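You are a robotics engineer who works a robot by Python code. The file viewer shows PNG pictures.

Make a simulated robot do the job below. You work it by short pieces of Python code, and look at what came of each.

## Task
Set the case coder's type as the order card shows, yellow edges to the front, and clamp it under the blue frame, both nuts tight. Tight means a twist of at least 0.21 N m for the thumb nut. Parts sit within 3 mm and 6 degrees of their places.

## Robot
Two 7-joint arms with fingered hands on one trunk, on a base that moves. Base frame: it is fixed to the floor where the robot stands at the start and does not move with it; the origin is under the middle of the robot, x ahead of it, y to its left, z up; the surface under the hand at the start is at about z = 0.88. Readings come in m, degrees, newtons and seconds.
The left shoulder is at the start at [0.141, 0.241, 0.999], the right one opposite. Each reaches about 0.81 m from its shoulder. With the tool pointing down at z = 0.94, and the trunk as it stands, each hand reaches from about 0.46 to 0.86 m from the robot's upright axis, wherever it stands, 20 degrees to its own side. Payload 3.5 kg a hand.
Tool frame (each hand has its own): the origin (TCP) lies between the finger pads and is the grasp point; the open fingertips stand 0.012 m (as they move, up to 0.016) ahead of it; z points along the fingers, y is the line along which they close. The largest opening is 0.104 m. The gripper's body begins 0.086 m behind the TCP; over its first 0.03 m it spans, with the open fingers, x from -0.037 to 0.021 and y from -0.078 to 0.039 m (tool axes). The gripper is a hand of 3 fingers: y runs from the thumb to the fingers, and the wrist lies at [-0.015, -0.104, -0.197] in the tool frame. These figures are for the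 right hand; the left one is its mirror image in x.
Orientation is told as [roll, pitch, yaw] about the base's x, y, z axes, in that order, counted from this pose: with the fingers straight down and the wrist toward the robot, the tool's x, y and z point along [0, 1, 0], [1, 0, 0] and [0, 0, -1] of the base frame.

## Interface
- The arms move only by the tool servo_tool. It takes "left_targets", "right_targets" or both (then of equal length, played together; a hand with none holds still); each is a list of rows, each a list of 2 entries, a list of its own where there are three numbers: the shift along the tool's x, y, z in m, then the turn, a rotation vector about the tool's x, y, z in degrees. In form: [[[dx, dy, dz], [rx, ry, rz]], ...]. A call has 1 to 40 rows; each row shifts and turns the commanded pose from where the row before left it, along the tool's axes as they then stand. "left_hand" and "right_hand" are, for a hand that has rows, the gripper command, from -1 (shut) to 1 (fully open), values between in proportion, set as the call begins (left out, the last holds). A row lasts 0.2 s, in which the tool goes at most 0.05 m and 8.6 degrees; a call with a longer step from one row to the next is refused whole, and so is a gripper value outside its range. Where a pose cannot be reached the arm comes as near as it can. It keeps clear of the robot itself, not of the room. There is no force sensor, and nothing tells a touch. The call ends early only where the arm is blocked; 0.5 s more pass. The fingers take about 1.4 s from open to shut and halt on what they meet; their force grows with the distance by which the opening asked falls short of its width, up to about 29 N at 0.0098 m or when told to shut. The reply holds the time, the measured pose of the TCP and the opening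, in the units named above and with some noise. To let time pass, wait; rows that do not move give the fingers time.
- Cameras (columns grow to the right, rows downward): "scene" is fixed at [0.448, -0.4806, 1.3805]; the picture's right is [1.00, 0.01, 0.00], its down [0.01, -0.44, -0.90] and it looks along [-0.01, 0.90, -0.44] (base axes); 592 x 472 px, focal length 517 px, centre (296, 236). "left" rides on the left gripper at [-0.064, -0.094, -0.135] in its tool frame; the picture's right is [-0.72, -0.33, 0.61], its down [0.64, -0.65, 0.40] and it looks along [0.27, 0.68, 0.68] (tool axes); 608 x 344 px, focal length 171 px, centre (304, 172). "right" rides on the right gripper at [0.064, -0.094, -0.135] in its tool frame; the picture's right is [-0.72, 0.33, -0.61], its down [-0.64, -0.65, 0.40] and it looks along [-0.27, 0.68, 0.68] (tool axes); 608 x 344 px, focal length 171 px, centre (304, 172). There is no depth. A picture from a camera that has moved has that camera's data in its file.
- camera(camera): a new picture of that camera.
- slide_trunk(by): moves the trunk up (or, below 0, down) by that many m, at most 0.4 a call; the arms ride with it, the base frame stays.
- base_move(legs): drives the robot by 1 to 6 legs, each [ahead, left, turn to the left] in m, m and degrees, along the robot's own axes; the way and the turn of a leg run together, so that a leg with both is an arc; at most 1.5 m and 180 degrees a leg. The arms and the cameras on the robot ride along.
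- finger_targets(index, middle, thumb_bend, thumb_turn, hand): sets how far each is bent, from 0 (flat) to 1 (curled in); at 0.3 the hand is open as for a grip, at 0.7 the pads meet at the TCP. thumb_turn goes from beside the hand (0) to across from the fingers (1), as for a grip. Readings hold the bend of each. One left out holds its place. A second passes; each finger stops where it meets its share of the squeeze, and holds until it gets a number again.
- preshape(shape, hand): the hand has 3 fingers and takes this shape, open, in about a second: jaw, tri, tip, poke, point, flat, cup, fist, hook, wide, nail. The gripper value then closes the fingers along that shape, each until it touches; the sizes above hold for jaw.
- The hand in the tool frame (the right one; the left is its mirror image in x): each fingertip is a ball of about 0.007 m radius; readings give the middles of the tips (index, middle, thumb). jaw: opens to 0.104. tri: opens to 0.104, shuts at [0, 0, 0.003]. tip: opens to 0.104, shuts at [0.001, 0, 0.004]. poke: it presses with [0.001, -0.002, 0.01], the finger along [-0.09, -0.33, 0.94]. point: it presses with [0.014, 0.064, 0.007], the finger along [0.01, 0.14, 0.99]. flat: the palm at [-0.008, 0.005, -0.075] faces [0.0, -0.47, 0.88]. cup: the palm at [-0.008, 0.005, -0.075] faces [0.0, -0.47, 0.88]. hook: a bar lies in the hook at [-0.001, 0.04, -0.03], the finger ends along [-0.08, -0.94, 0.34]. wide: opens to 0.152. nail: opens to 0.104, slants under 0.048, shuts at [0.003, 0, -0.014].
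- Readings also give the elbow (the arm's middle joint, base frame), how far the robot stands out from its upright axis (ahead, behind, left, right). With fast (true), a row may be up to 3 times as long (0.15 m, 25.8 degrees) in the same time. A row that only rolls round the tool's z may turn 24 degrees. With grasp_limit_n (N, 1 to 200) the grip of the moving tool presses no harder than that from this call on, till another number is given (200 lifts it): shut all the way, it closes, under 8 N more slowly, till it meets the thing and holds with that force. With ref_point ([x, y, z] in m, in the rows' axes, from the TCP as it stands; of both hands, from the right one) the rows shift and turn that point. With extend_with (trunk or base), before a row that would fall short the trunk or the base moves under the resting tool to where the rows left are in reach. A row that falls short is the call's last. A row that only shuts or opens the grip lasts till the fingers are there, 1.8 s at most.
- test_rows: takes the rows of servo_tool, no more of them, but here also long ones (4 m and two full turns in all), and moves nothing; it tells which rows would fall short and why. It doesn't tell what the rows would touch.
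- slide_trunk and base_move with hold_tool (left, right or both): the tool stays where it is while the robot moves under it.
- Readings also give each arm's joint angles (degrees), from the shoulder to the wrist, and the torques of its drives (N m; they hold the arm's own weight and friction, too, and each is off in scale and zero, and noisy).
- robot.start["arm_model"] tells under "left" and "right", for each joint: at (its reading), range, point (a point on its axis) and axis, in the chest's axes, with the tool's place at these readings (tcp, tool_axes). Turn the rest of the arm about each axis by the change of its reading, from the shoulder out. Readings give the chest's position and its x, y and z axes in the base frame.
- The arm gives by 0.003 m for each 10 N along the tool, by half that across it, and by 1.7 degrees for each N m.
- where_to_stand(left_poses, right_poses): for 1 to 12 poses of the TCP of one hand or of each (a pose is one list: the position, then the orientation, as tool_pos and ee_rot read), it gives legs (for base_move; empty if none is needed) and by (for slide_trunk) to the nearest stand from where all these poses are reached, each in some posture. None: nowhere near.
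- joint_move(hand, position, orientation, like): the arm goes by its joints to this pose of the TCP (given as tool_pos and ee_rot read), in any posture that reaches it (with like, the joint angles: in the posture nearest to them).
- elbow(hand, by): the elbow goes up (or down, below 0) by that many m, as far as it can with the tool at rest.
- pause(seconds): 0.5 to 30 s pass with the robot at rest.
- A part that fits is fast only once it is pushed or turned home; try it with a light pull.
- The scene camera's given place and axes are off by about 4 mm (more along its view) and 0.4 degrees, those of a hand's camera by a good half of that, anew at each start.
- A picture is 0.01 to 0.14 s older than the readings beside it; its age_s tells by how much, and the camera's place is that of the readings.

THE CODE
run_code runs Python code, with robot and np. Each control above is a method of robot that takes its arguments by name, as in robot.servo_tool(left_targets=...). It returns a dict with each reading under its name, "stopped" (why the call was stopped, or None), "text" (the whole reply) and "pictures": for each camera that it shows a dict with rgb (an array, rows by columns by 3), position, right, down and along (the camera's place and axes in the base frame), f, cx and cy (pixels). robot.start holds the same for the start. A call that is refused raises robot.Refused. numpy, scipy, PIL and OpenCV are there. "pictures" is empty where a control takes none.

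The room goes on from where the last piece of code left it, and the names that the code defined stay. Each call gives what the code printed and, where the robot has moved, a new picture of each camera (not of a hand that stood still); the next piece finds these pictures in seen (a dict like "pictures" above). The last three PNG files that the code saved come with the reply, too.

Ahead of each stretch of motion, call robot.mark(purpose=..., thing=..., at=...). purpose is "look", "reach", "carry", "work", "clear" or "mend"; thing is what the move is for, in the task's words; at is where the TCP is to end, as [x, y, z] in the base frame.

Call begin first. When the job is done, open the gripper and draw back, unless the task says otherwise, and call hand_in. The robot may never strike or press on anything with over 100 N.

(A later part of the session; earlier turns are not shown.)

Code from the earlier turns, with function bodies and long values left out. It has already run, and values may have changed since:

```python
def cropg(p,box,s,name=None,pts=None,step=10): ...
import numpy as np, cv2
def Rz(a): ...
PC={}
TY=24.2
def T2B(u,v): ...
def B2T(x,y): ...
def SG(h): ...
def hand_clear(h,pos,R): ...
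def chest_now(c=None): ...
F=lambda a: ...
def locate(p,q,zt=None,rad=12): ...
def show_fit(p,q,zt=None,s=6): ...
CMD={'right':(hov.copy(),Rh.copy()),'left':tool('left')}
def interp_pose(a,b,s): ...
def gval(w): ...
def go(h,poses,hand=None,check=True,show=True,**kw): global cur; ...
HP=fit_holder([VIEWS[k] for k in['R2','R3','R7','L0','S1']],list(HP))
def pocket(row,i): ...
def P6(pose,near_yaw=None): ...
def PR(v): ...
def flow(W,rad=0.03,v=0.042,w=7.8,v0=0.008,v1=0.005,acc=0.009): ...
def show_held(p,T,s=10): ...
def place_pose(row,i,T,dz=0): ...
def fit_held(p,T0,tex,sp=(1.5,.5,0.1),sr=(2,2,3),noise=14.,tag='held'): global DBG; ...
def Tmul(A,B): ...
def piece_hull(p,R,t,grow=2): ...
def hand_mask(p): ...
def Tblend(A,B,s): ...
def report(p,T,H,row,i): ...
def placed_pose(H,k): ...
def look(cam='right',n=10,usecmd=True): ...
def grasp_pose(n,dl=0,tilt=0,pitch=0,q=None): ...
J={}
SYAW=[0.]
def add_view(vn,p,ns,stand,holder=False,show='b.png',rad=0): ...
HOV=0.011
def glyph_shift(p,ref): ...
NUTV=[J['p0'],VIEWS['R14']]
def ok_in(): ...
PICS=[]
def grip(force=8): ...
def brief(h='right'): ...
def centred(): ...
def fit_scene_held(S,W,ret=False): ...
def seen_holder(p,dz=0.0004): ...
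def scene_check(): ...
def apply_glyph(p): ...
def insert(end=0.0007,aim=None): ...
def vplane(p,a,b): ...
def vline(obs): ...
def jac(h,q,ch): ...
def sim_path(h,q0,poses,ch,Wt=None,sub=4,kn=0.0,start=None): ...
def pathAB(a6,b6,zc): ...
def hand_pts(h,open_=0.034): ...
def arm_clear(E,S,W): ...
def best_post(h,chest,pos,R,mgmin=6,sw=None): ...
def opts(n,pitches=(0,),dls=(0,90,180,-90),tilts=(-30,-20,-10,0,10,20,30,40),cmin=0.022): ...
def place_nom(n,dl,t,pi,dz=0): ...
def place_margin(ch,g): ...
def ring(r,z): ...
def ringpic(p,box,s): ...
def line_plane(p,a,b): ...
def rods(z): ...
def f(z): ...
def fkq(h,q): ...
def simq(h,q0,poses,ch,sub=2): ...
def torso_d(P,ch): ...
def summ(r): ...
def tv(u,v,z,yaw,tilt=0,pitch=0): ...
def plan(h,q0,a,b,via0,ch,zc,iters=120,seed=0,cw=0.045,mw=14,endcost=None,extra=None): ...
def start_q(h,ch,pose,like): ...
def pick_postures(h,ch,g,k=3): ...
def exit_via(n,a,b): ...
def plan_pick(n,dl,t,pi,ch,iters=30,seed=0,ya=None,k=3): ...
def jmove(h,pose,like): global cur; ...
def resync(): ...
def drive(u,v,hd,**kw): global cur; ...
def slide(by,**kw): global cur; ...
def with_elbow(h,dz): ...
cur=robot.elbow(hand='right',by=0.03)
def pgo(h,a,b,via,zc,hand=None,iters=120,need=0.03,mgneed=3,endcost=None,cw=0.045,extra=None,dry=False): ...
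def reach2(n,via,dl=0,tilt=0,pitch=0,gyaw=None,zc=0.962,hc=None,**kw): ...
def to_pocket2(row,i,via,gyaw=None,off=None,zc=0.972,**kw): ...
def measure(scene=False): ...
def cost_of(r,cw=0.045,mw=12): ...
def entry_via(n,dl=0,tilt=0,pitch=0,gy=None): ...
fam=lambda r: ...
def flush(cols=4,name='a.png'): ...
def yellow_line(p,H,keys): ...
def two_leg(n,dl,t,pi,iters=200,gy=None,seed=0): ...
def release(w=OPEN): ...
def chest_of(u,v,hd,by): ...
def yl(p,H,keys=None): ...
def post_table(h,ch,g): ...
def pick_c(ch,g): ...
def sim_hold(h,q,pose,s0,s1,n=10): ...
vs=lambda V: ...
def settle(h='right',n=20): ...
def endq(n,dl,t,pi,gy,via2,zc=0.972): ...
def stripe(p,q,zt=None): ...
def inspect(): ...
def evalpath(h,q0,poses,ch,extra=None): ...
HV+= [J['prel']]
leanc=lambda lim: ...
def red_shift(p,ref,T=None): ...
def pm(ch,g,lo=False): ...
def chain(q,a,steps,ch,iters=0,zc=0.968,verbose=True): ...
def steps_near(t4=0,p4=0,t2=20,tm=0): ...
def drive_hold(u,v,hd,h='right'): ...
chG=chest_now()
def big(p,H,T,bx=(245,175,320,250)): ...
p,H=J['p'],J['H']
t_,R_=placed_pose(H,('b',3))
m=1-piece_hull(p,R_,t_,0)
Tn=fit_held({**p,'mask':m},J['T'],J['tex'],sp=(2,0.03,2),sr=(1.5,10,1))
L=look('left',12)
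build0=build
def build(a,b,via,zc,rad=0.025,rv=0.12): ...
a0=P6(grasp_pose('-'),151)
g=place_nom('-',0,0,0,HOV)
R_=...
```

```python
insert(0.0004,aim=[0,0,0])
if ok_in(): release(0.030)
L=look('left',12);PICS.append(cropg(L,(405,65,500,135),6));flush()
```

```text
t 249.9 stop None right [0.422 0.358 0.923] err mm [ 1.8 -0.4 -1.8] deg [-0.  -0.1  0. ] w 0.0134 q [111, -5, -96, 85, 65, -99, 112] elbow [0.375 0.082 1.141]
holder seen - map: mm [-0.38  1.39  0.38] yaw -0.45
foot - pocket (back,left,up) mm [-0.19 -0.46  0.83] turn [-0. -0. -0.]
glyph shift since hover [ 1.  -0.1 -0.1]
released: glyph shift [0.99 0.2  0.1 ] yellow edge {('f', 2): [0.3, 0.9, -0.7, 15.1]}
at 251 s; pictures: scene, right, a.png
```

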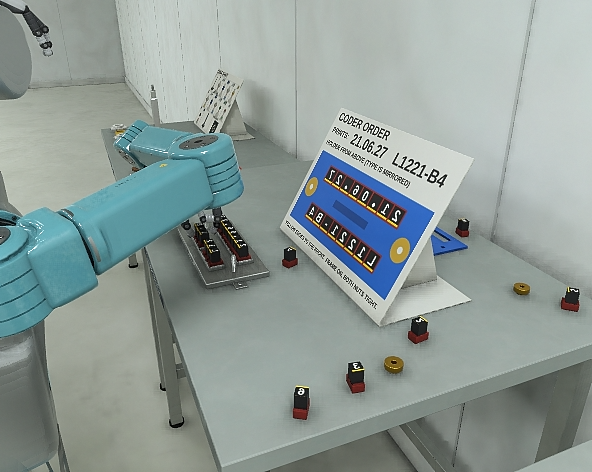

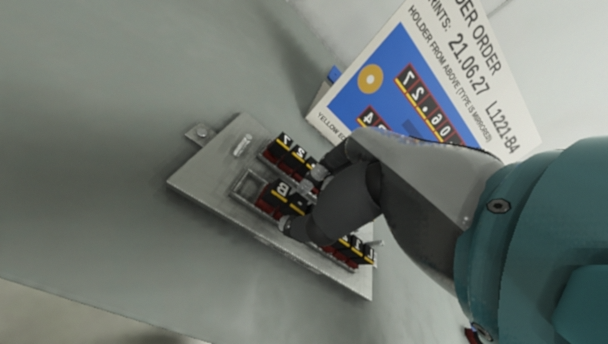

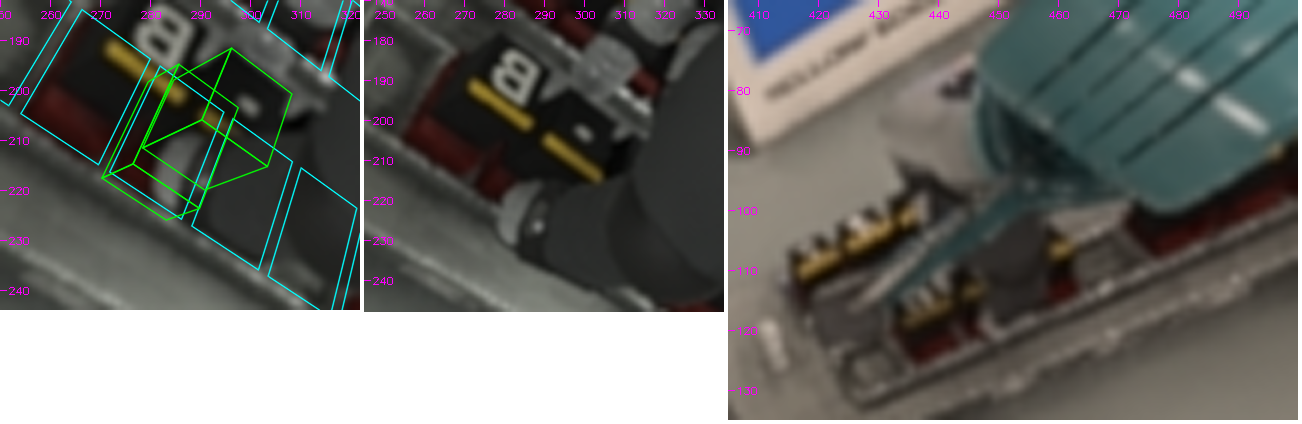

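```python
HV.append(J['prel'])
x,y,th=cur['robot x, y, heading'];sG=(*B2T(x,y),th-TY,0.1)
for t,pi in [(0,0),(0,-4),(0,4),(10,-4),(20,-4),(20,0),(-10,0)]: print('4',t,pi,round(1e3*min(hand_clear('right',grasp_pose('4',180,t,pi)[0]+[0,0,z],grasp_pose('4',180,t,pi)[1]) for z in(0,.04))))
a=P6(CMD['right'],0);P3=P6(grasp_pose('4',180,0,0),21);P3[2]=0.975;P3[:2]+=T2B(-0.01,0.01)
r3=evalpath('right',cur['right_joint angles'],build0(a,P3,[],0.968),chG);print(summ(r3))
def stepsB(t4=0,t2=10): return [('4',P6(grasp_pose('4',180,t4,0),21)),('4>',P6(place_nom('4',180,t4,0),180)),('2e',P6(grasp_pose('2e',180,t2),6)),('2e>',P6(place_nom('2e',180,t2,0),180))]
L=[]
for u in (0.03,0.07,0.105):
    for v in (0.06,0.12,0.18,0.24):
        for hd in (15,25,35,45):
            s2=(u,v,hd,0.1);ch=chest_of(*s2);q=sim_hold('right',r3['q'],PR(P3),sG,s2);st=stepsB()
            ms=[round(pm(ch,PR(b))) for n,b in st];nc=max(pick_c(ch,PR(tv(0.90,-0.045,0.893,yw))) for yw in (30,60,90))
            L.append((min(ms),s2,ms,round(nc)))
for l in sorted(L,key=lambda l:-l[0])[:16]: print(l)
```

```text
4 0 0 23
4 0 -4 27
4 0 4 20
4 10 -4 25
4 20 -4 22
4 20 0 18
4 -10 0 25
arm 169 hand 62 self 148 margin 14(j6) err 0.0 rows 9 dq 8 q [114, 30, -92, 97, 66, -78, 68]
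(17, (0.03, 0.24, 15, 0.1), [17, 23, 41, 22], -99)
(15, (0.03, 0.06, 35, 0.1), [22, 15, 17, 23], 45)
(14, (0.03, 0.18, 25, 0.1), [14, 26, 30, 26], -99)
(14, (0.07, 0.12, 25, 0.1), [16, 14, 16, 26], 47)
(12, (0.03, 0.06, 45, 0.1), [12, 30, 15, 27], 48)
(12, (0.03, 0.12, 35, 0.1), [12, 28, 21, 25], 31)
(11, (0.03, 0.12, 25, 0.1), [22, 11, 25, 21], -99)
(11, (0.105, 0.18, 15, 0.1), [11, 11, 18, 22], 42)
(10, (0.07, 0.18, 15, 0.1), [17, 10, 25, 22], -99)
(9, (0.07, 0.24, 15, 0.1), [9, 24, 32, 27], -99)
(8, (0.03, 0.18, 15, 0.1), [24, 8, 35, 20], -99)
(8, (0.07, 0.06, 35, 0.1), [16, 18, 8, 25], 71)
(8, (0.105, 0.12, 25, 0.1), [10, 14, 8, 26], 70)
(7, (0.03, 0.24, 25, 0.1), [7, 29, 35, 26], -99)
(6, (0.07, 0.06, 45, 0.1), [6, 32, 7, 30], 76)
(6, (0.07, 0.18, 25, 0.1), [6, 28, 21, 27], 34)
at 251 s; pictures: none, as the robot has not moved
```

```python
def sim2(s2,t4=0,t2=10,it=150):
    ch=chest_of(*s2);q=sim_hold('right',r3['q'],PR(P3),sG,s2);st=stepsB(t4,t2);a=P3;print(s2,t4,t2,q.round())
    vias=[[],[tv(0.47,0.3,0.98,100)],[tv(0.48,0.1,0.98,100),tv(0.56,-0.07,0.98,35)],[tv(0.56,-0.07,0.98,35),tv(0.48,0.1,0.98,100)]]
    for (nm,b),v in zip(st,vias):
        if v: v,c,r=plan('right',q,a,b,v,ch,0.97,it,cw=0.03,endcost=leanc(22))
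        else: r=evalpath('right',q,build(a,b,[],0.95),ch)
        print('   ',nm,summ(r),vs(v));q=r['q'];a=b
for s2 in [(0.03,0.06,38,0.1),(0.06,0.11,29,0.1),(0.04,0.10,34,0.1)]: sim2(s2)
```

```text
(0.03, 0.06, 38, 0.1) 0 10 [118.  46. -92. 123.  66. -94.  93.]
    4 arm 117 hand 23 self 190 margin 18(j4) err 0.0 rows 5 dq 2 q [111, 49, -98, 125, 56, -89, 96] []
    4> arm 106 hand 29 self 174 margin 14(j6) err 0.0 rows 29 dq 10 q [101, 0, -80, 48, 119, -97, -89] [[0.47, 0.3, 0.98, 100.0, 0.0, 0.0]]
    2e arm 88 hand 36 self 195 margin 15(j6) err 0.0 rows 28 dq 14 q [87, 114, -79, 128, 68, -53, 59] [[0.59, 0.02, 0.95, 98.26, 2.45, 3.8], [0.62, -0.18, 0.94, 59.67, 4.64, 1.04]]
    2e> arm 100 hand 41 self 218 margin 12(j6) err 0.0 rows 31 dq 16 q [100, 13, -84, 70, 124, -98, -76] [[0.62, -0.19, 1.03, 21.4, 11.49, 0.78], [0.56, -0.03, 0.97, 73.48, 10.32, -4.65]]
(0.06, 0.11, 29, 0.1) 0 10 [118.  40. -91. 127.  67. -94.  95.]
    4 arm 113 hand 23 self 149 margin 14(j4) err 0.0 rows 5 dq 3 q [111, 43, -97, 129, 57, -89, 97] []
    4> arm 98 hand 29 self 129 margin 14(j4) err 0.0 rows 29 dq 9 q [99, -5, -80, 58, 119, -95, -85] [[0.47, 0.3, 0.98, 100.0, 0.0, 0.0]]
    2e arm 83 hand 42 self 161 margin 14(j4) err 0.0 rows 28 dq 17 q [66, 111, -62, 128, 70, -46, 59] [[0.49, -0.1, 0.99, 90.32, 10.03, -3.4], [0.52, -0.16, 0.96, 43.56, 10.56, 2.45]]
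    2e> arm 81 hand 41 self 140 margin 12(j6) err 0.0 rows 31 dq 16 q [97, 7, -80, 77, 121, -99, -72] [[0.56, -0.22, 1.02, 60.56, 6.11, 2.64], [0.45, 0.04, 0.96, 128.11, 4.81, -7.08]]
(0.04, 0.1, 34, 0.1) 0 10 [118.  47. -92. 128.  67. -94.  93.]
    4 arm 119 hand 23 self 173 margin 14(j4) err 0.0 rows 5 dq 3 q [111, 50, -97, 130, 56, -89, 95] []
    4> arm 104 hand 29 self 153 margin 14(j4) err 0.0 rows 29 dq 9 q [100, 2, -80, 60, 120, -94, -85] [[0.47, 0.3, 0.98, 100.0, 0.0, 0.0]]
    2e arm 95 hand 41 self 205 margin 14(j4) err 0.0 rows 28 dq 12 q [97, 113, -86, 126, 70, -55, 52] [[0.56, 0.04, 1.0, 74.18, 3.86, 1.23], [0.55, -0.13, 0.97, 32.44, 9.47, 1.66]]
    2e> arm 63 hand 30 self 188 margin 14(j6) err 0.0 rows 31 dq 11 q [100, 14, -83, 78, 124, -97, -74] [[0.59, -0.15, 1.06, 67.79, 4.43, 1.15], [0.64, 0.04, 0.95, 87.76, 1.64, 0.0]]
at 251 s; pictures: none, as the robot has not moved
```

```python
g4=grasp_pose('4',180,0,0);robot.mark(purpose='reach',thing='type 4',at=F(g4[0]))
a=P6(CMD['right'],0);pth=build0(a,P3,[],0.968);go('right',pth,hand=gval(0.034));SYAW[0]=21
drive_hold(0.05,0.09,33);chG2=chest_now()
p=look();q_,e_=locate({**p,'mask':hand_mask(p)},PC['4'],rad=0);print(((q_-PC['4'])*[1e3,1e3,1]).round(1),e_);PICS.append(show_fit(p,q_,s=5));flush()
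```

```text
t 253.7 stop None right [0.552 0.226 0.973] err mm [ 0.5 -0.9 -2.3] deg [-0.3  0.  -0.3] w 0.0352 q [113, 30, -91, 97, 65, -78, 68] elbow [ 0.41  -0.097  1.153]
base [0.044 0.09 ] 32.8
t 256.7 stop None right [0.552 0.225 0.973] err mm [0. 0. 0.] deg [0. 0. 0.] w 0.0352 q [118, 43, -92, 126, 67, -94, 95] elbow [ 0.556 -0.086  1.165]
held within [ 0.6 -1.  -1.8]
[ 0.2  0.4 -2.4] 2.9023227725071794
at 257 s; pictures: scene, right, left, a.png
```

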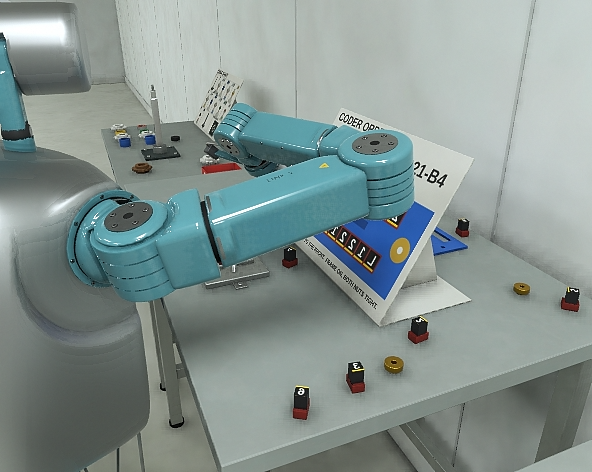

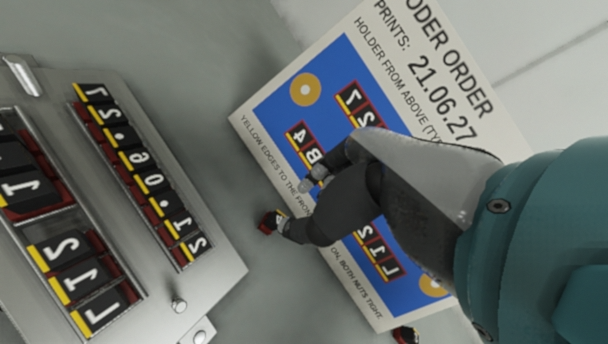

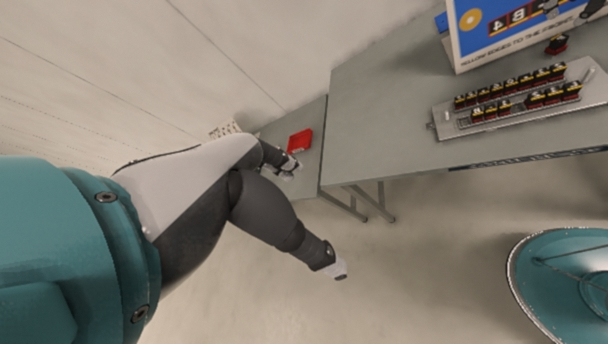

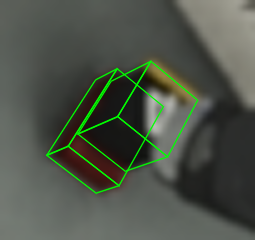

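```python
HV.append(p);PC['4'][:2]=q_[:2];PC['4'][2]-=1.2
reach2('4',[],180,0,0,zc=0.95,iters=0,need=0.02)
if centred(): grip();PICS.append(DBG)
flush()
```

```text
plan: arm 115 hand 22 self 166 margin 15(j4) err 0.0 rows 5 dq 3 q [111, 46, -98, 128, 57, -90, 98] []
t 258.1 stop None right [0.563 0.216 0.911] err mm [ 1.  -0.3 -0.9] deg [-0.3 -0.1  0.3] w 0.0352 q [110, 46, -97, 128, 56, -90, 97] elbow [ 0.561 -0.096  1.128]
piece 4 seen - map [0.1 0.2 0.3] | off grip point [ 0.3  0.1 -0.4] yaw 0.2 e 2.9 stripe (np.float64(1.8), np.float64(-7.67))
width 0.0166 [[-0.0005, 0.0137, 0.0039], [-0.0086, -0.0033, -0.0529], [-0.0005, -0.0136, 0.0019]]
open change [-0.04  0.11  0.07 -0.13  0.06  0.24] sd [0.07 0.08 0.09 0.32 0.3  0.4 ] grip pt [ 0.47 -1.09  4.65] foot [ 0.54 -1.03 29.15] rms 3.3
held change [-0.52  3.25  0.04  1.34 -0.86 -1.42] sd [0.08 0.1  0.1  0.4  0.37 0.61] grip pt [-0.05  2.06  4.69] foot [-0.36  1.56 29.18] rms 5.1
turn in grip [ 1.3 -0.9 -1.4]
held grip pt [-0.01  1.95  4.62] foot [-0.19  1.62 29.12]
at 260 s; pictures: scene, right, a.png
```

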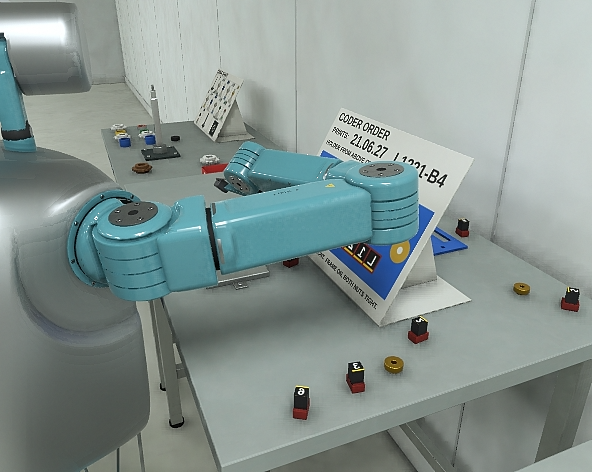

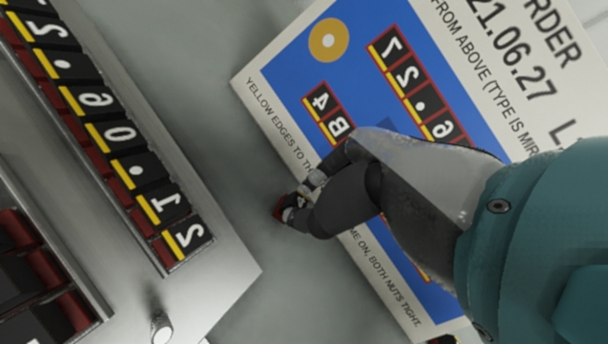

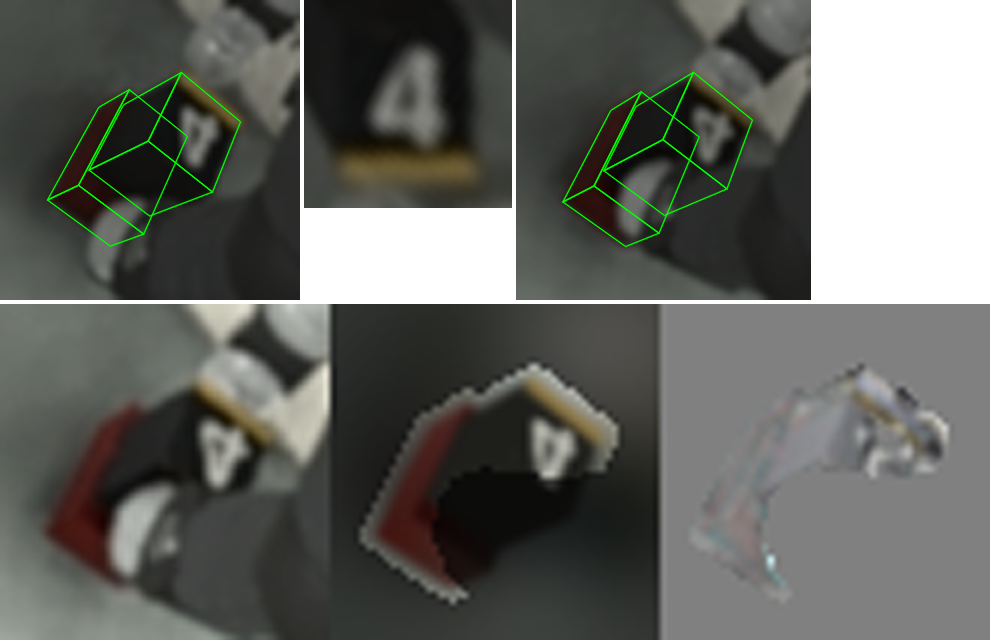

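```python
HV.append(J['p0'])
to_pocket2('f',0,[tv(0.47,0.3,0.982,100)],gyaw=180,off=[0,0.0008,0.001],iters=0,zc=0.974,need=0.02);PICS.pop();big(J['p'],J['H'],J['T'])
flush()
```

```text
plan: arm 100 hand 28 self 147 margin 15(j6) err 0.0 rows 29 dq 9 q [101, -2, -79, 54, 120, -97, -85] [[0.47, 0.3, 0.98, 100.0, 0.0, 0.0]]
t 266.3 stop None right [0.423 0.401 0.932] err mm [ 0.2 -1.4 -3. ] deg [-0.2 -0.   0. ] w 0.0157 q [104, -2, -87, 53, 127, -93, -88] elbow [0.492 0.142 1.112]
glyph moved (tool mm) [ 0.26 -0.33 -0.  ] match 0.98
holder seen - map: mm [0.24 1.73 1.56] yaw -0.2
foot - pocket (back,left,up) mm [-0.15 -1.69  9.36] turn [-0.1 -0.   0.2]
at 266 s; pictures: scene, right, a.png
```

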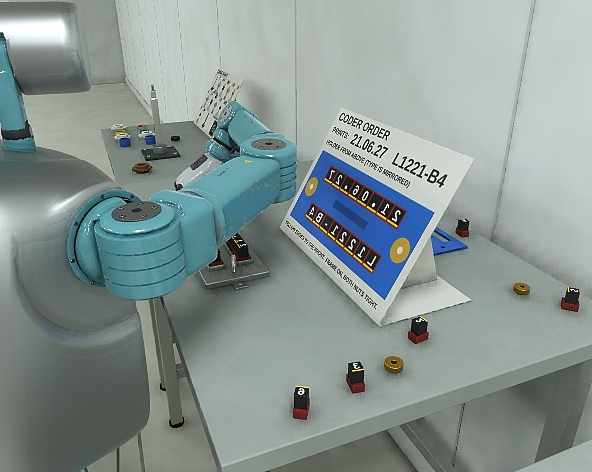

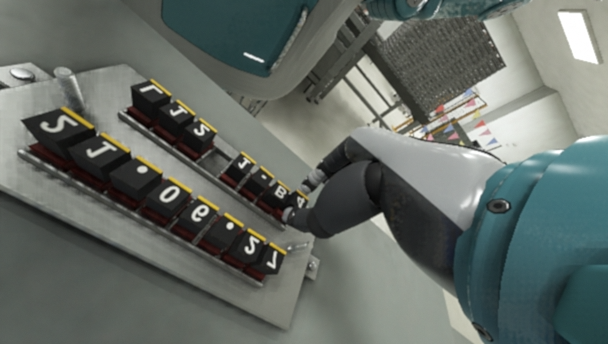

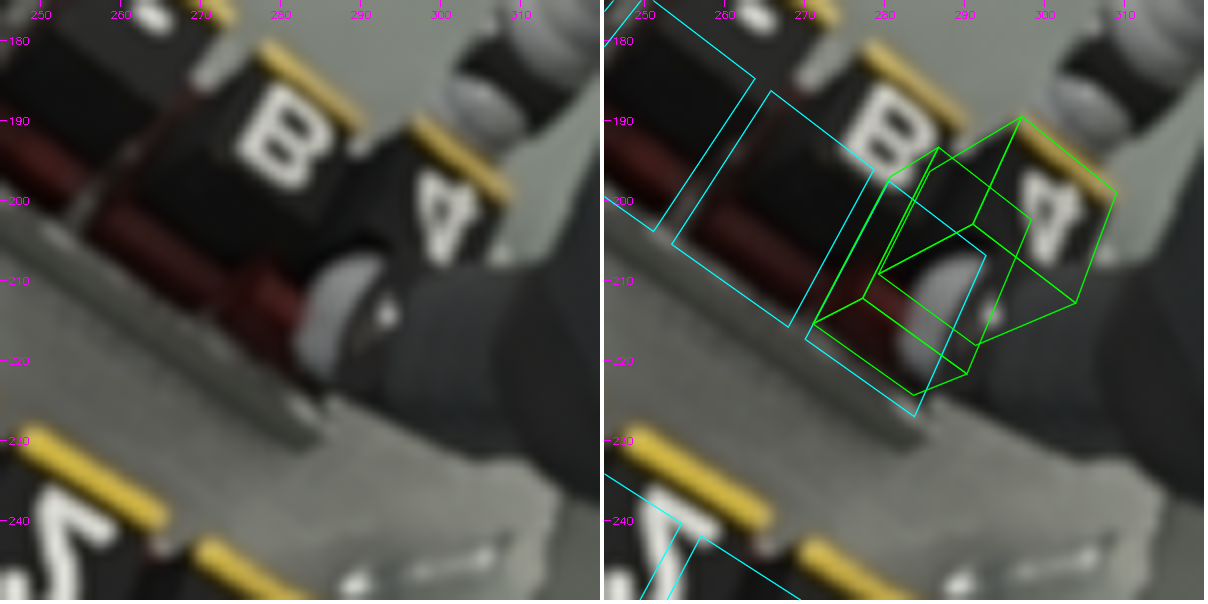

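```python
HV.append(J['p'])
insert(0.0004,aim=[0,0,0])
if ok_in(): release(0.030)
L=look('left',12);PICS.append(cropg(L,(420,60,608,150),5,step=20));flush()
```

```text
t 267.5 stop None right [0.423 0.404 0.922] err mm [-0.6 -0.6 -3.1] deg [-0.2 -0.1  0.3] w 0.0156 q [103, -2, -87, 53, 126, -93, -88] elbow [0.492 0.14  1.108]
holder seen - map: mm [0.65 1.75 1.52] yaw -0.26
foot - pocket (back,left,up) mm [-0.68  0.36  0.37] turn [-0.   0.   0.1]
glyph shift since hover [ 0.99  0.   -0.1 ]
released: glyph shift [ 0.98  0.5  -0.2 ] yellow edge {('f', 0): [-1.6, -0.6, 1.2, 12.5]}
at 269 s; pictures: scene, right, a.png
```

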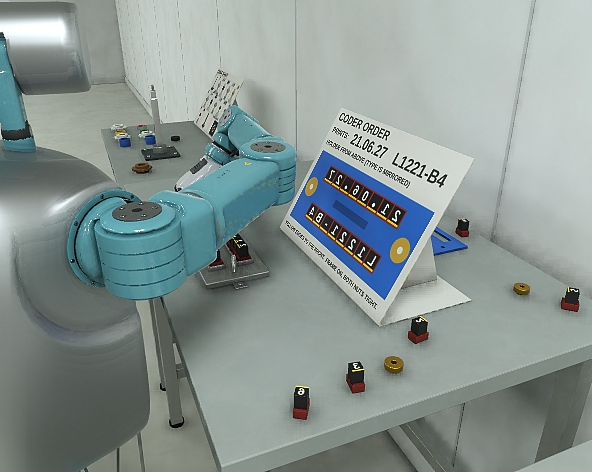

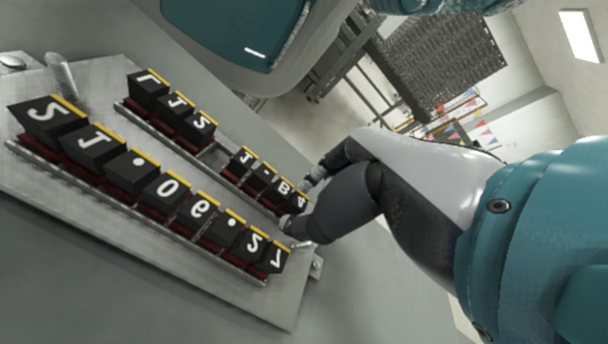

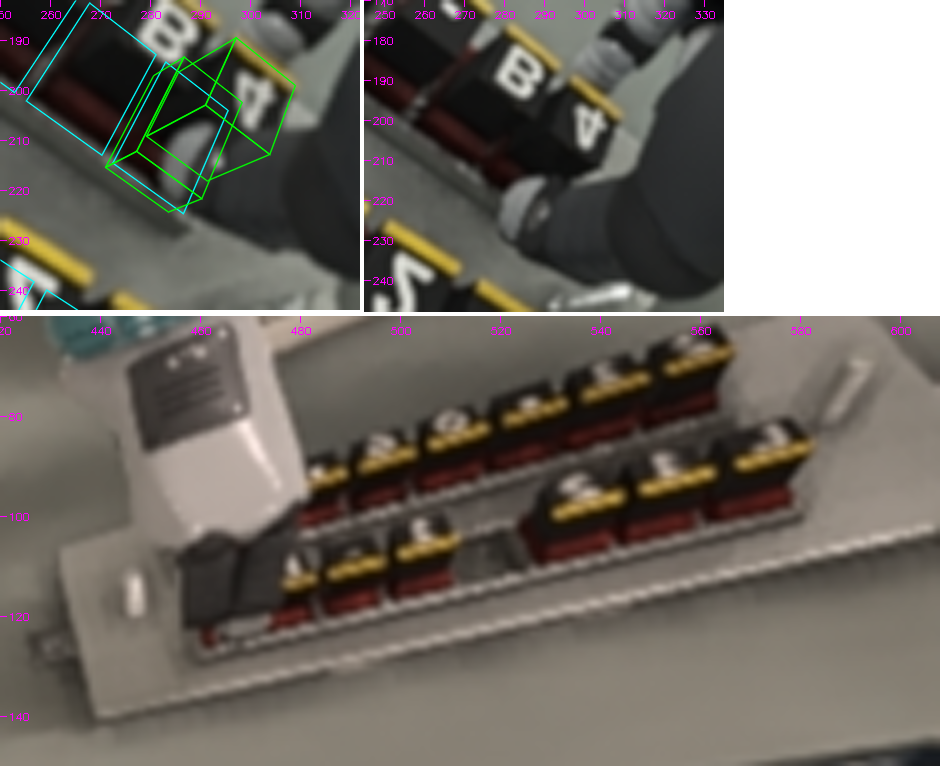

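```python
HV.append(J['prel'])
a=P6(CMD['right'],180);o=(180,8,0);b=P6(grasp_pose('2e',*o),6);best=None
for sd in range(4):
    v1,c1,r1=plan('right',cur['right_joint angles'],a,b,[tv(0.52,0.1,0.985,105),tv(0.56,-0.11,0.98,35,8)],chG2,0.97,250,seed=sd,cw=0.04,endcost=leanc(15));print(round(c1),summ(r1),vs(v1))
    if best is None or c1<best[1]: best=(v1,c1,r1)
SYAW[0]=180
reach2('2e',best[0],*o,gyaw=6,zc=0.97,iters=0)
if centred(): grip();PICS.append(DBG)
flush()
```

```text
23 arm 84 hand 39 self 190 margin 13(j4) err 0.0 rows 28 dq 12 q [115, 110, -98, 129, 66, -65, 52] [[0.55, 0.09, 0.98, 83.62, 0.0, 3.91], [0.59, -0.15, 0.95, 34.05, 4.9, 2.45]]
23 arm 103 hand 39 self 189 margin 14(j4) err 0.0 rows 28 dq 13 q [103, 110, -90, 129, 67, -61, 54] [[0.5, 0.05, 0.98, 105.0, 2.85, -0.19], [0.61, -0.14, 0.98, 32.65, 6.47, 1.76]]
23 arm 85 hand 39 self 189 margin 12(j4) err 0.0 rows 28 dq 11 q [113, 110, -97, 129, 66, -64, 53] [[0.53, 0.13, 1.0, 104.55, 0.0, 3.83], [0.57, -0.13, 0.98, 41.6, 1.05, -1.5]]
23 arm 102 hand 39 self 189 margin 15(j4) err 0.0 rows 28 dq 14 q [105, 110, -91, 129, 67, -61, 54] [[0.56, 0.05, 1.04, 105.0, 0.77, 0.0], [0.62, -0.16, 0.96, 35.0, 10.07, -1.41]]
plan: arm 103 hand 39 self 189 margin 14(j4) err 0.0 rows 28 dq 13 q [103, 110, -90, 129, 67, -61, 54] [[0.5, 0.05, 0.98, 105.0, 2.85, -0.19], [0.61, -0.14, 0.98, 32.65, 6.47, 1.76]]
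t 275.0 stop None right [ 0.65  -0.089  0.911] err mm [ 0.1 -0.8 -0.8] deg [-0.2 -0.   0.1] w 0.0333 q [103, 110, -90, 129, 66, -61, 55] elbow [ 0.359 -0.346  1.102]
piece 2e seen - map [ 0.3 -1.3 -1.8] | off grip point [-1.2 -0.4 -0.7] yaw -1.8 e 4.5 stripe (np.float64(2.6), np.float64(-7.56))
width 0.0125 [[0.0011, 0.0117, 0.0036], [-0.0091, -0.0033, -0.0521], [0.0002, -0.0156, 0.0035]]
open change [-0.14  0.19  0.14 -0.46 -0.27  0.15] sd [0.06 0.07 0.08 0.25 0.25 0.27] grip pt [-1.18 -1.54  4.45] foot [-4.68 -1.34 28.7 ] rms 4.5
held change [ 0.74  0.27  0.17 -0.11  0.13 -1.97] sd [0.07 0.07 0.09 0.24 0.28 0.37] grip pt [-0.44 -0.83  4.63] foot [-3.88 -0.46 28.88] rms 5.8
turn in grip [-0.1  0.1 -2. ]
held grip pt [-0.31 -1.03  4.48] foot [-3.66 -0.91 28.75]
at 277 s; pictures: scene, right, a.png
```

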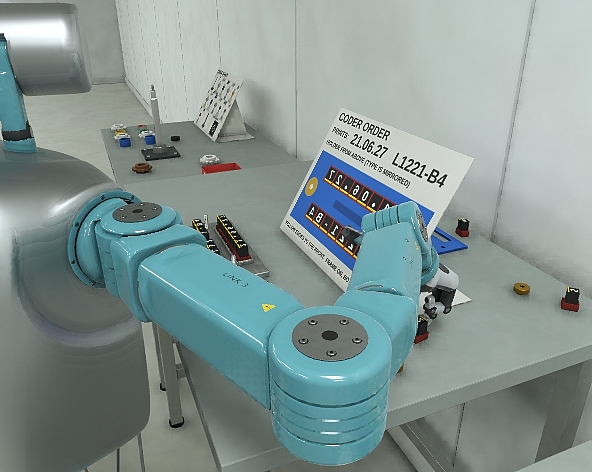

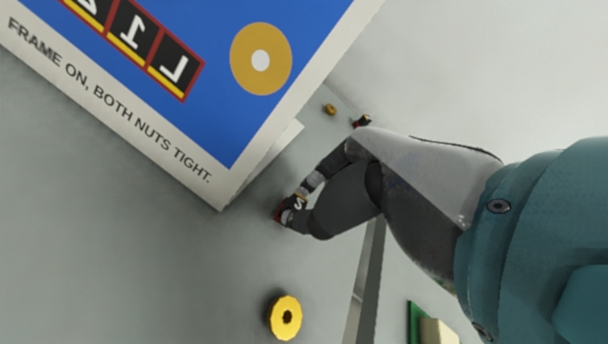

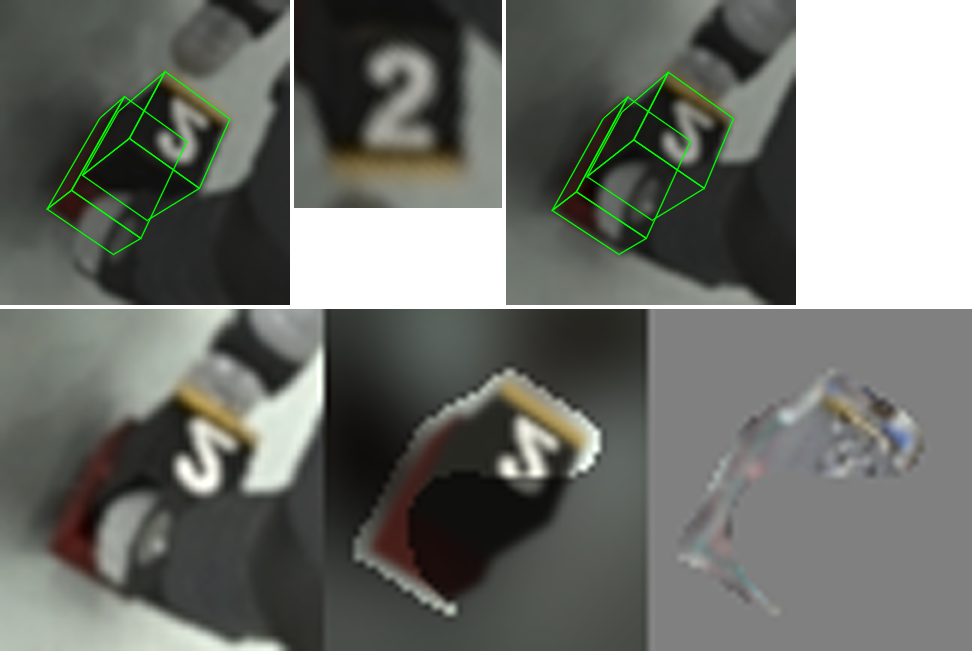

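```python
NUTV.append(J['p0'])
a=P6(CMD['right'],6);g=place_pose('f',4,J['T'],HOV);b=P6(g,180);best=None
for sd in range(4):
    v1,c1,r1=plan('right',cur['right_joint angles'],a,b,[tv(0.58,-0.12,0.985,35,8),tv(0.52,0.08,0.99,105,5)],chG2,0.976,250,seed=sd,cw=0.04,endcost=leanc(15));print(round(c1),summ(r1),vs(v1))
    if best is None or c1<best[1]: best=(v1,c1,r1)
to_pocket2('f',4,best[0],gyaw=180,off=[0.0003,0.0016,0.002],iters=0,zc=0.976);PICS.pop();big(J['p'],J['H'],J['T'])
L=look('left',12);PICS.append(cropg(L,(420,60,608,150),5,step=20));flush()
```

```text
25 arm 103 hand 39 self 186 margin 14(j4) err 0.0 rows 31 dq 12 q [104, 13, -87, 78, 128, -94, -76] [[0.58, -0.14, 0.94, 35.19, 8.0, -0.78], [0.56, 0.1, 0.96, 80.94, 5.0, -3.23]]
25 arm 102 hand 39 self 185 margin 15(j4) err 0.0 rows 31 dq 12 q [102, 12, -84, 78, 126, -95, -75] [[0.6, -0.13, 0.99, 19.36, 9.68, 1.79], [0.51, 0.1, 1.0, 96.11, 7.5, 0.0]]
25 arm 105 hand 39 self 185 margin 15(j4) err 0.0 rows 31 dq 11 q [104, 13, -86, 78, 127, -94, -76] [[0.59, -0.12, 0.98, 35.0, 8.0, 0.0], [0.52, 0.11, 1.0, 105.0, 5.0, 0.0]]
25 arm 104 hand 39 self 186 margin 15(j4) err 0.0 rows 31 dq 12 q [105, 13, -88, 78, 129, -93, -77] [[0.57, -0.14, 0.98, 41.31, 9.31, 0.74], [0.56, 0.06, 1.0, 105.0, 5.0, 0.0]]
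plan: arm 103 hand 39 self 185 margin 14(j4) err 0.0 rows 31 dq 11 q [104, 12, -86, 77, 128, -95, -76] [[0.59, -0.12, 0.98, 35.0, 8.0, 0.0], [0.52, 0.11, 1.0, 105.0, 5.0, 0.0]]
t 283.3 stop None right [0.418 0.315 0.934] err mm [-0.4 -1.2 -1.8] deg [ 0.2 -0.1 -0.1] w 0.013 q [104, 12, -86, 77, 127, -94, -76] elbow [0.532 0.077 1.109]
glyph moved (tool mm) [0.7  0.51 0.09] match 0.98
holder seen - map: mm [-0.08  1.6   0.4 ] yaw -0.14
foot - pocket (back,left,up) mm [ 0.29 -0.75 12.02] turn [ 0.  -0.   0.1]
at 283 s; pictures: scene, right, a.png
```

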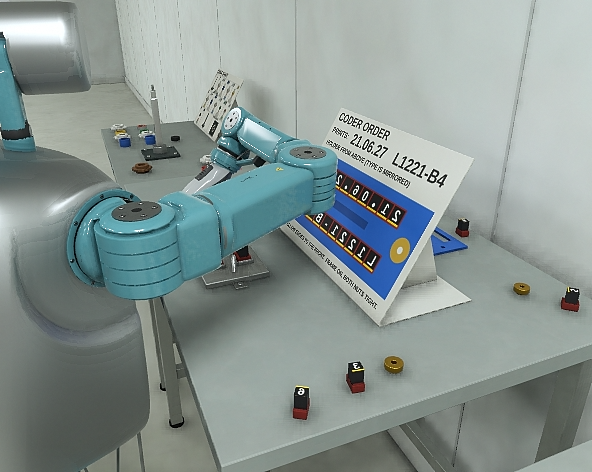

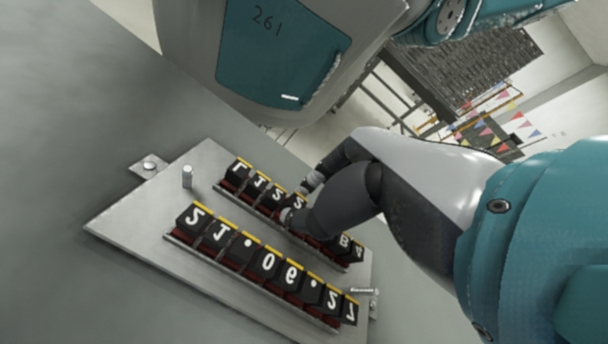

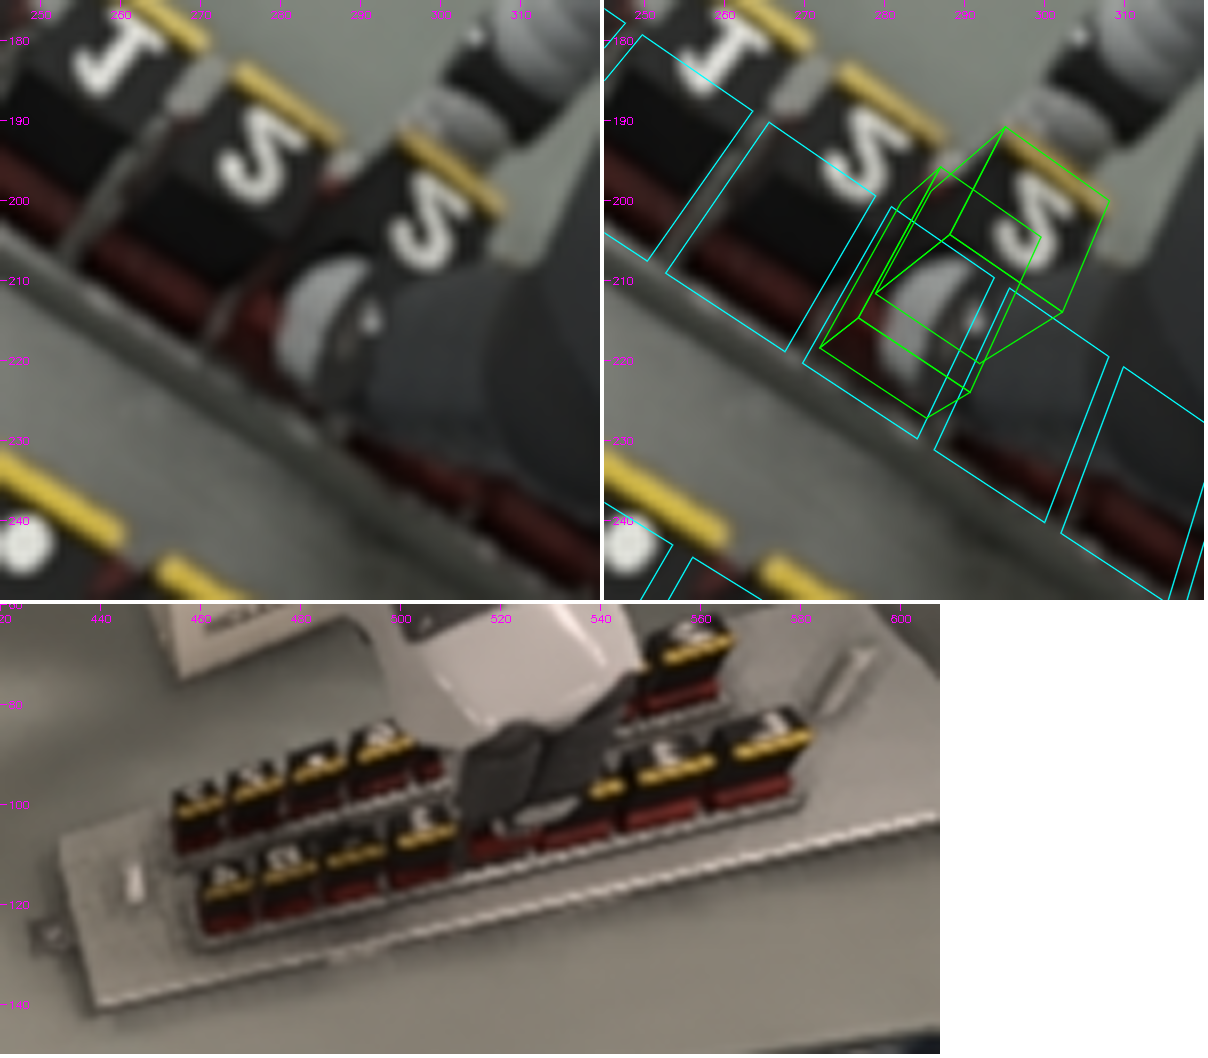

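```python
HV.append(J['p'])
insert(0.0004,aim=[0,0,0])
if ok_in(): release(0.030)
L=look('left',12);PICS.append(cropg(L,(420,60,608,150),5,step=20));flush()
```

```text
t 284.8 stop None right [0.417 0.316 0.925] err mm [-0.8 -1.7  1.4] deg [ 0.1 -0.   0.1] w 0.0127 q [102, 12, -87, 77, 126, -94, -77] elbow [0.535 0.079 1.102]
holder seen - map: mm [0.82 1.33 0.39] yaw -0.11
foot - pocket (back,left,up) mm [-1.62  0.21  1.57] turn [-0.  0.  0.]
glyph shift since hover [ 0.89  2.4  -4.  ]
at 285 s; pictures: scene, right, a.png
```

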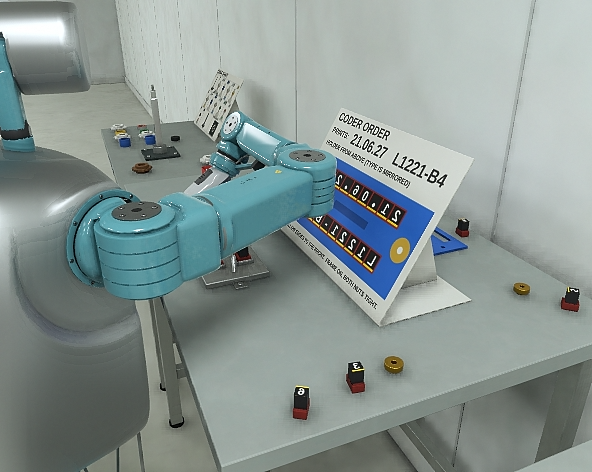

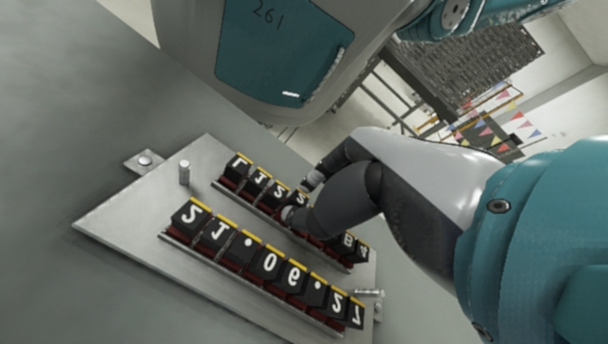

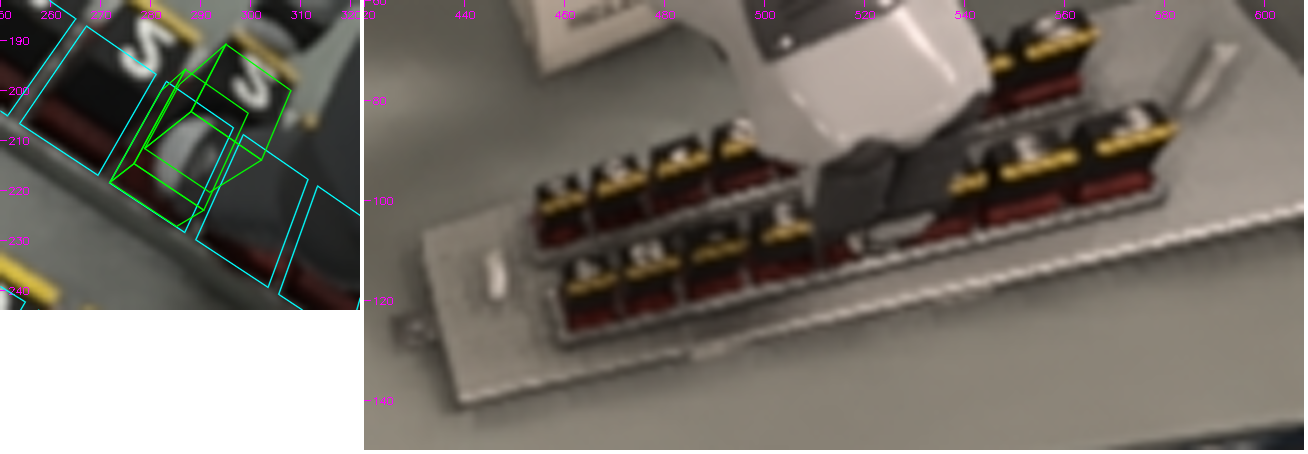

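```python
p=J['p'];H=J['H'];ph=J['ph']
PICS.append(cropg(ph,(255,170,325,245),8));PICS.append(cropg(p,(255,170,325,245),8))
t_,R_=placed_pose(H,('f',5));m=1-piece_hull(p,R_,t_,0)
T=J['T'];up=T[1][:,2]
for dz in (0.003,0.006):
    Tn=fit_held({**p,'mask':m},(T[0]+up*dz,T[1]),J['tex'],sp=(1.5,0.3,3),sr=(4,4,3));report(p,Tn,H,'f',4);PICS.append(show_held(p,Tn,7))
print(cur['right_fingertips'],cur['right_joint torques'],ph['state']['right_fingertips'],ph['state']['right_joint torques'])
flush()
```

```text
held change [-1.56  0.48  3.53 -0.33  0.68 -5.45] sd [0.15 0.2  0.3  0.39 0.5  0.84] grip pt [-0.89 -0.16  5.12] foot [-3.92  0.4  29.42] rms 12.7
foot - pocket (back,left,up) mm [-2.53  0.93  0.86] turn [-0.7  1.1  5.4]
held change [-0.64  2.73  4.37 11.65 -1.64  6.34] sd [0.06 0.07 0.08 0.23 0.24 0.31] grip pt [0.43 2.08 2.99] foot [-3.33 -3.1  26.64] rms 7.7
foot - pocket (back,left,up) mm [0.96 0.76 3.71] turn [  1.8 -12.4  -4.7]
[[0.0006, 0.014, 0.0045], [-0.0085, -0.0022, -0.0578], [0.0025, -0.0144, 0.002]] [12.37, 1.97, 3.91, -0.88, -0.88, 0.16, -0.13] [[0.0011, 0.0117, 0.0036], [-0.0085, -0.0022, -0.0578], [0.0024, -0.0159, 0.0029]] [14.34, 1.62, 6.25, 0.17, 0.6, 0.12, 0.11]
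at 285 s; pictures: a.png
```

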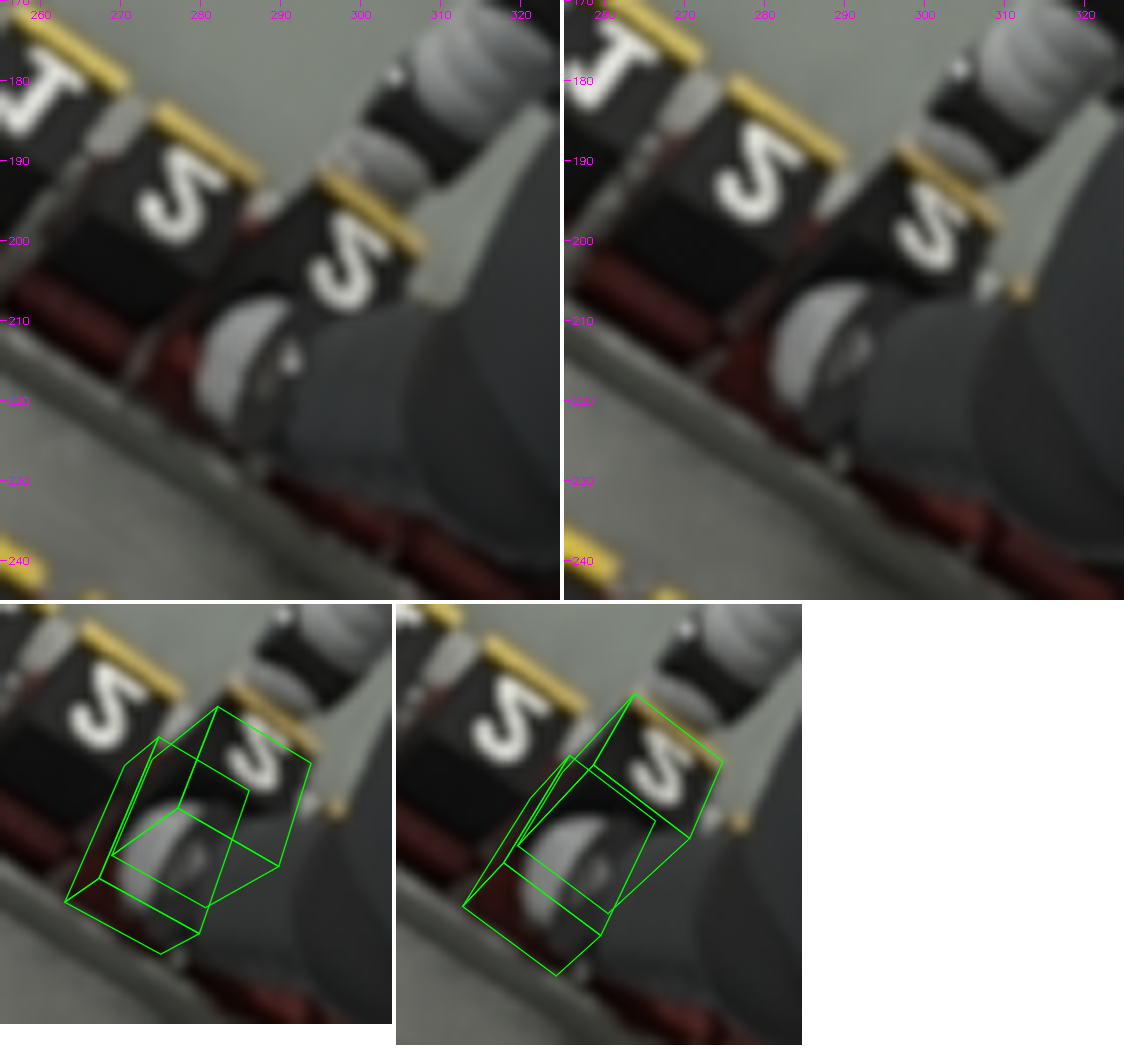

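```python
Tcaught=Tn
g=(CMD['right'][0]+[0,0,0.011],CMD['right'][1]);robot.mark(purpose='mend',thing='type 2',at=F(g[0]))
go('right',[interp_pose(CMD['right'],g,.5),g]);p=look(n=12);p['occ']=[Tmul((p['tp'],p['tR']),T)[::-1]];H=seen_holder(p)
t_,R_=placed_pose(H,('f',5));m=1-piece_hull(p,R_,t_,0)
PICS.append(cropg(ph,(255,170,325,245),8));PICS.append(cropg(p,(255,170,325,245),8));print(glyph_shift(p,ph),cur['right_fingertips'])
res=[]
for s in (0,0.5,1):
    Tn=fit_held({**p,'mask':m},Tblend(T,Tcaught,s),J['tex'],sp=(1.5,1,1.5),sr=(4,4,2));report(p,Tn,H,'f',4);PICS.append(show_held(p,Tn,7));res.append(Tn)
flush()
```

```text
t 285.5 stop None right [0.418 0.316 0.933] err mm [ 0.1 -1.5 -2.2] deg [ 0.2 -0.1  0. ] w 0.0109 q [103, 12, -86, 77, 127, -94, -76] elbow [0.534 0.08  1.106]
holder seen - map: mm [-0.2   1.36  0.08] yaw 0.06
[ 0.97  1.   -0.8 ] [[0.0026, 0.0113, 0.0035], [-0.0085, -0.0022, -0.0578], [0.0006, -0.0161, 0.0039]]
held change [-3.97  6.06  7.3   5.98 -0.36 -0.89] sd [0.07 0.07 0.11 0.31 0.31 0.38] grip pt [-3.72  5.44 11.86] foot [-7.24  3.08 35.99] rms 9.0
foot - pocket (back,left,up) mm [-3.79  3.21  3.52] turn [ 0.4 -5.8  1.5]
held change [-2.67  2.32  4.81  0.35 -0.11 -2.3 ] sd [0.08 0.08 0.11 0.3  0.3  0.32] grip pt [-2.33  3.05  8.59] foot [-6.11  0.51 32.66] rms 8.5
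foot - pocket (back,left,up) mm [-1.23  2.57  6.99] turn [ 1.1 -6.2 -0.2]
held change [ -9.43  12.6   20.29 -10.2    2.28  -9.39] sd [0.07 0.08 0.1  0.4  0.34 0.5 ] grip pt [-9.01 14.68 23.28] foot [-12.26  14.37  47.56] rms 10.3
foot - pocket (back,left,up) mm [-15.04   6.51  -8.68] turn [-0.3 -1.   3.1]
at 286 s; pictures: scene, right, a.png
```

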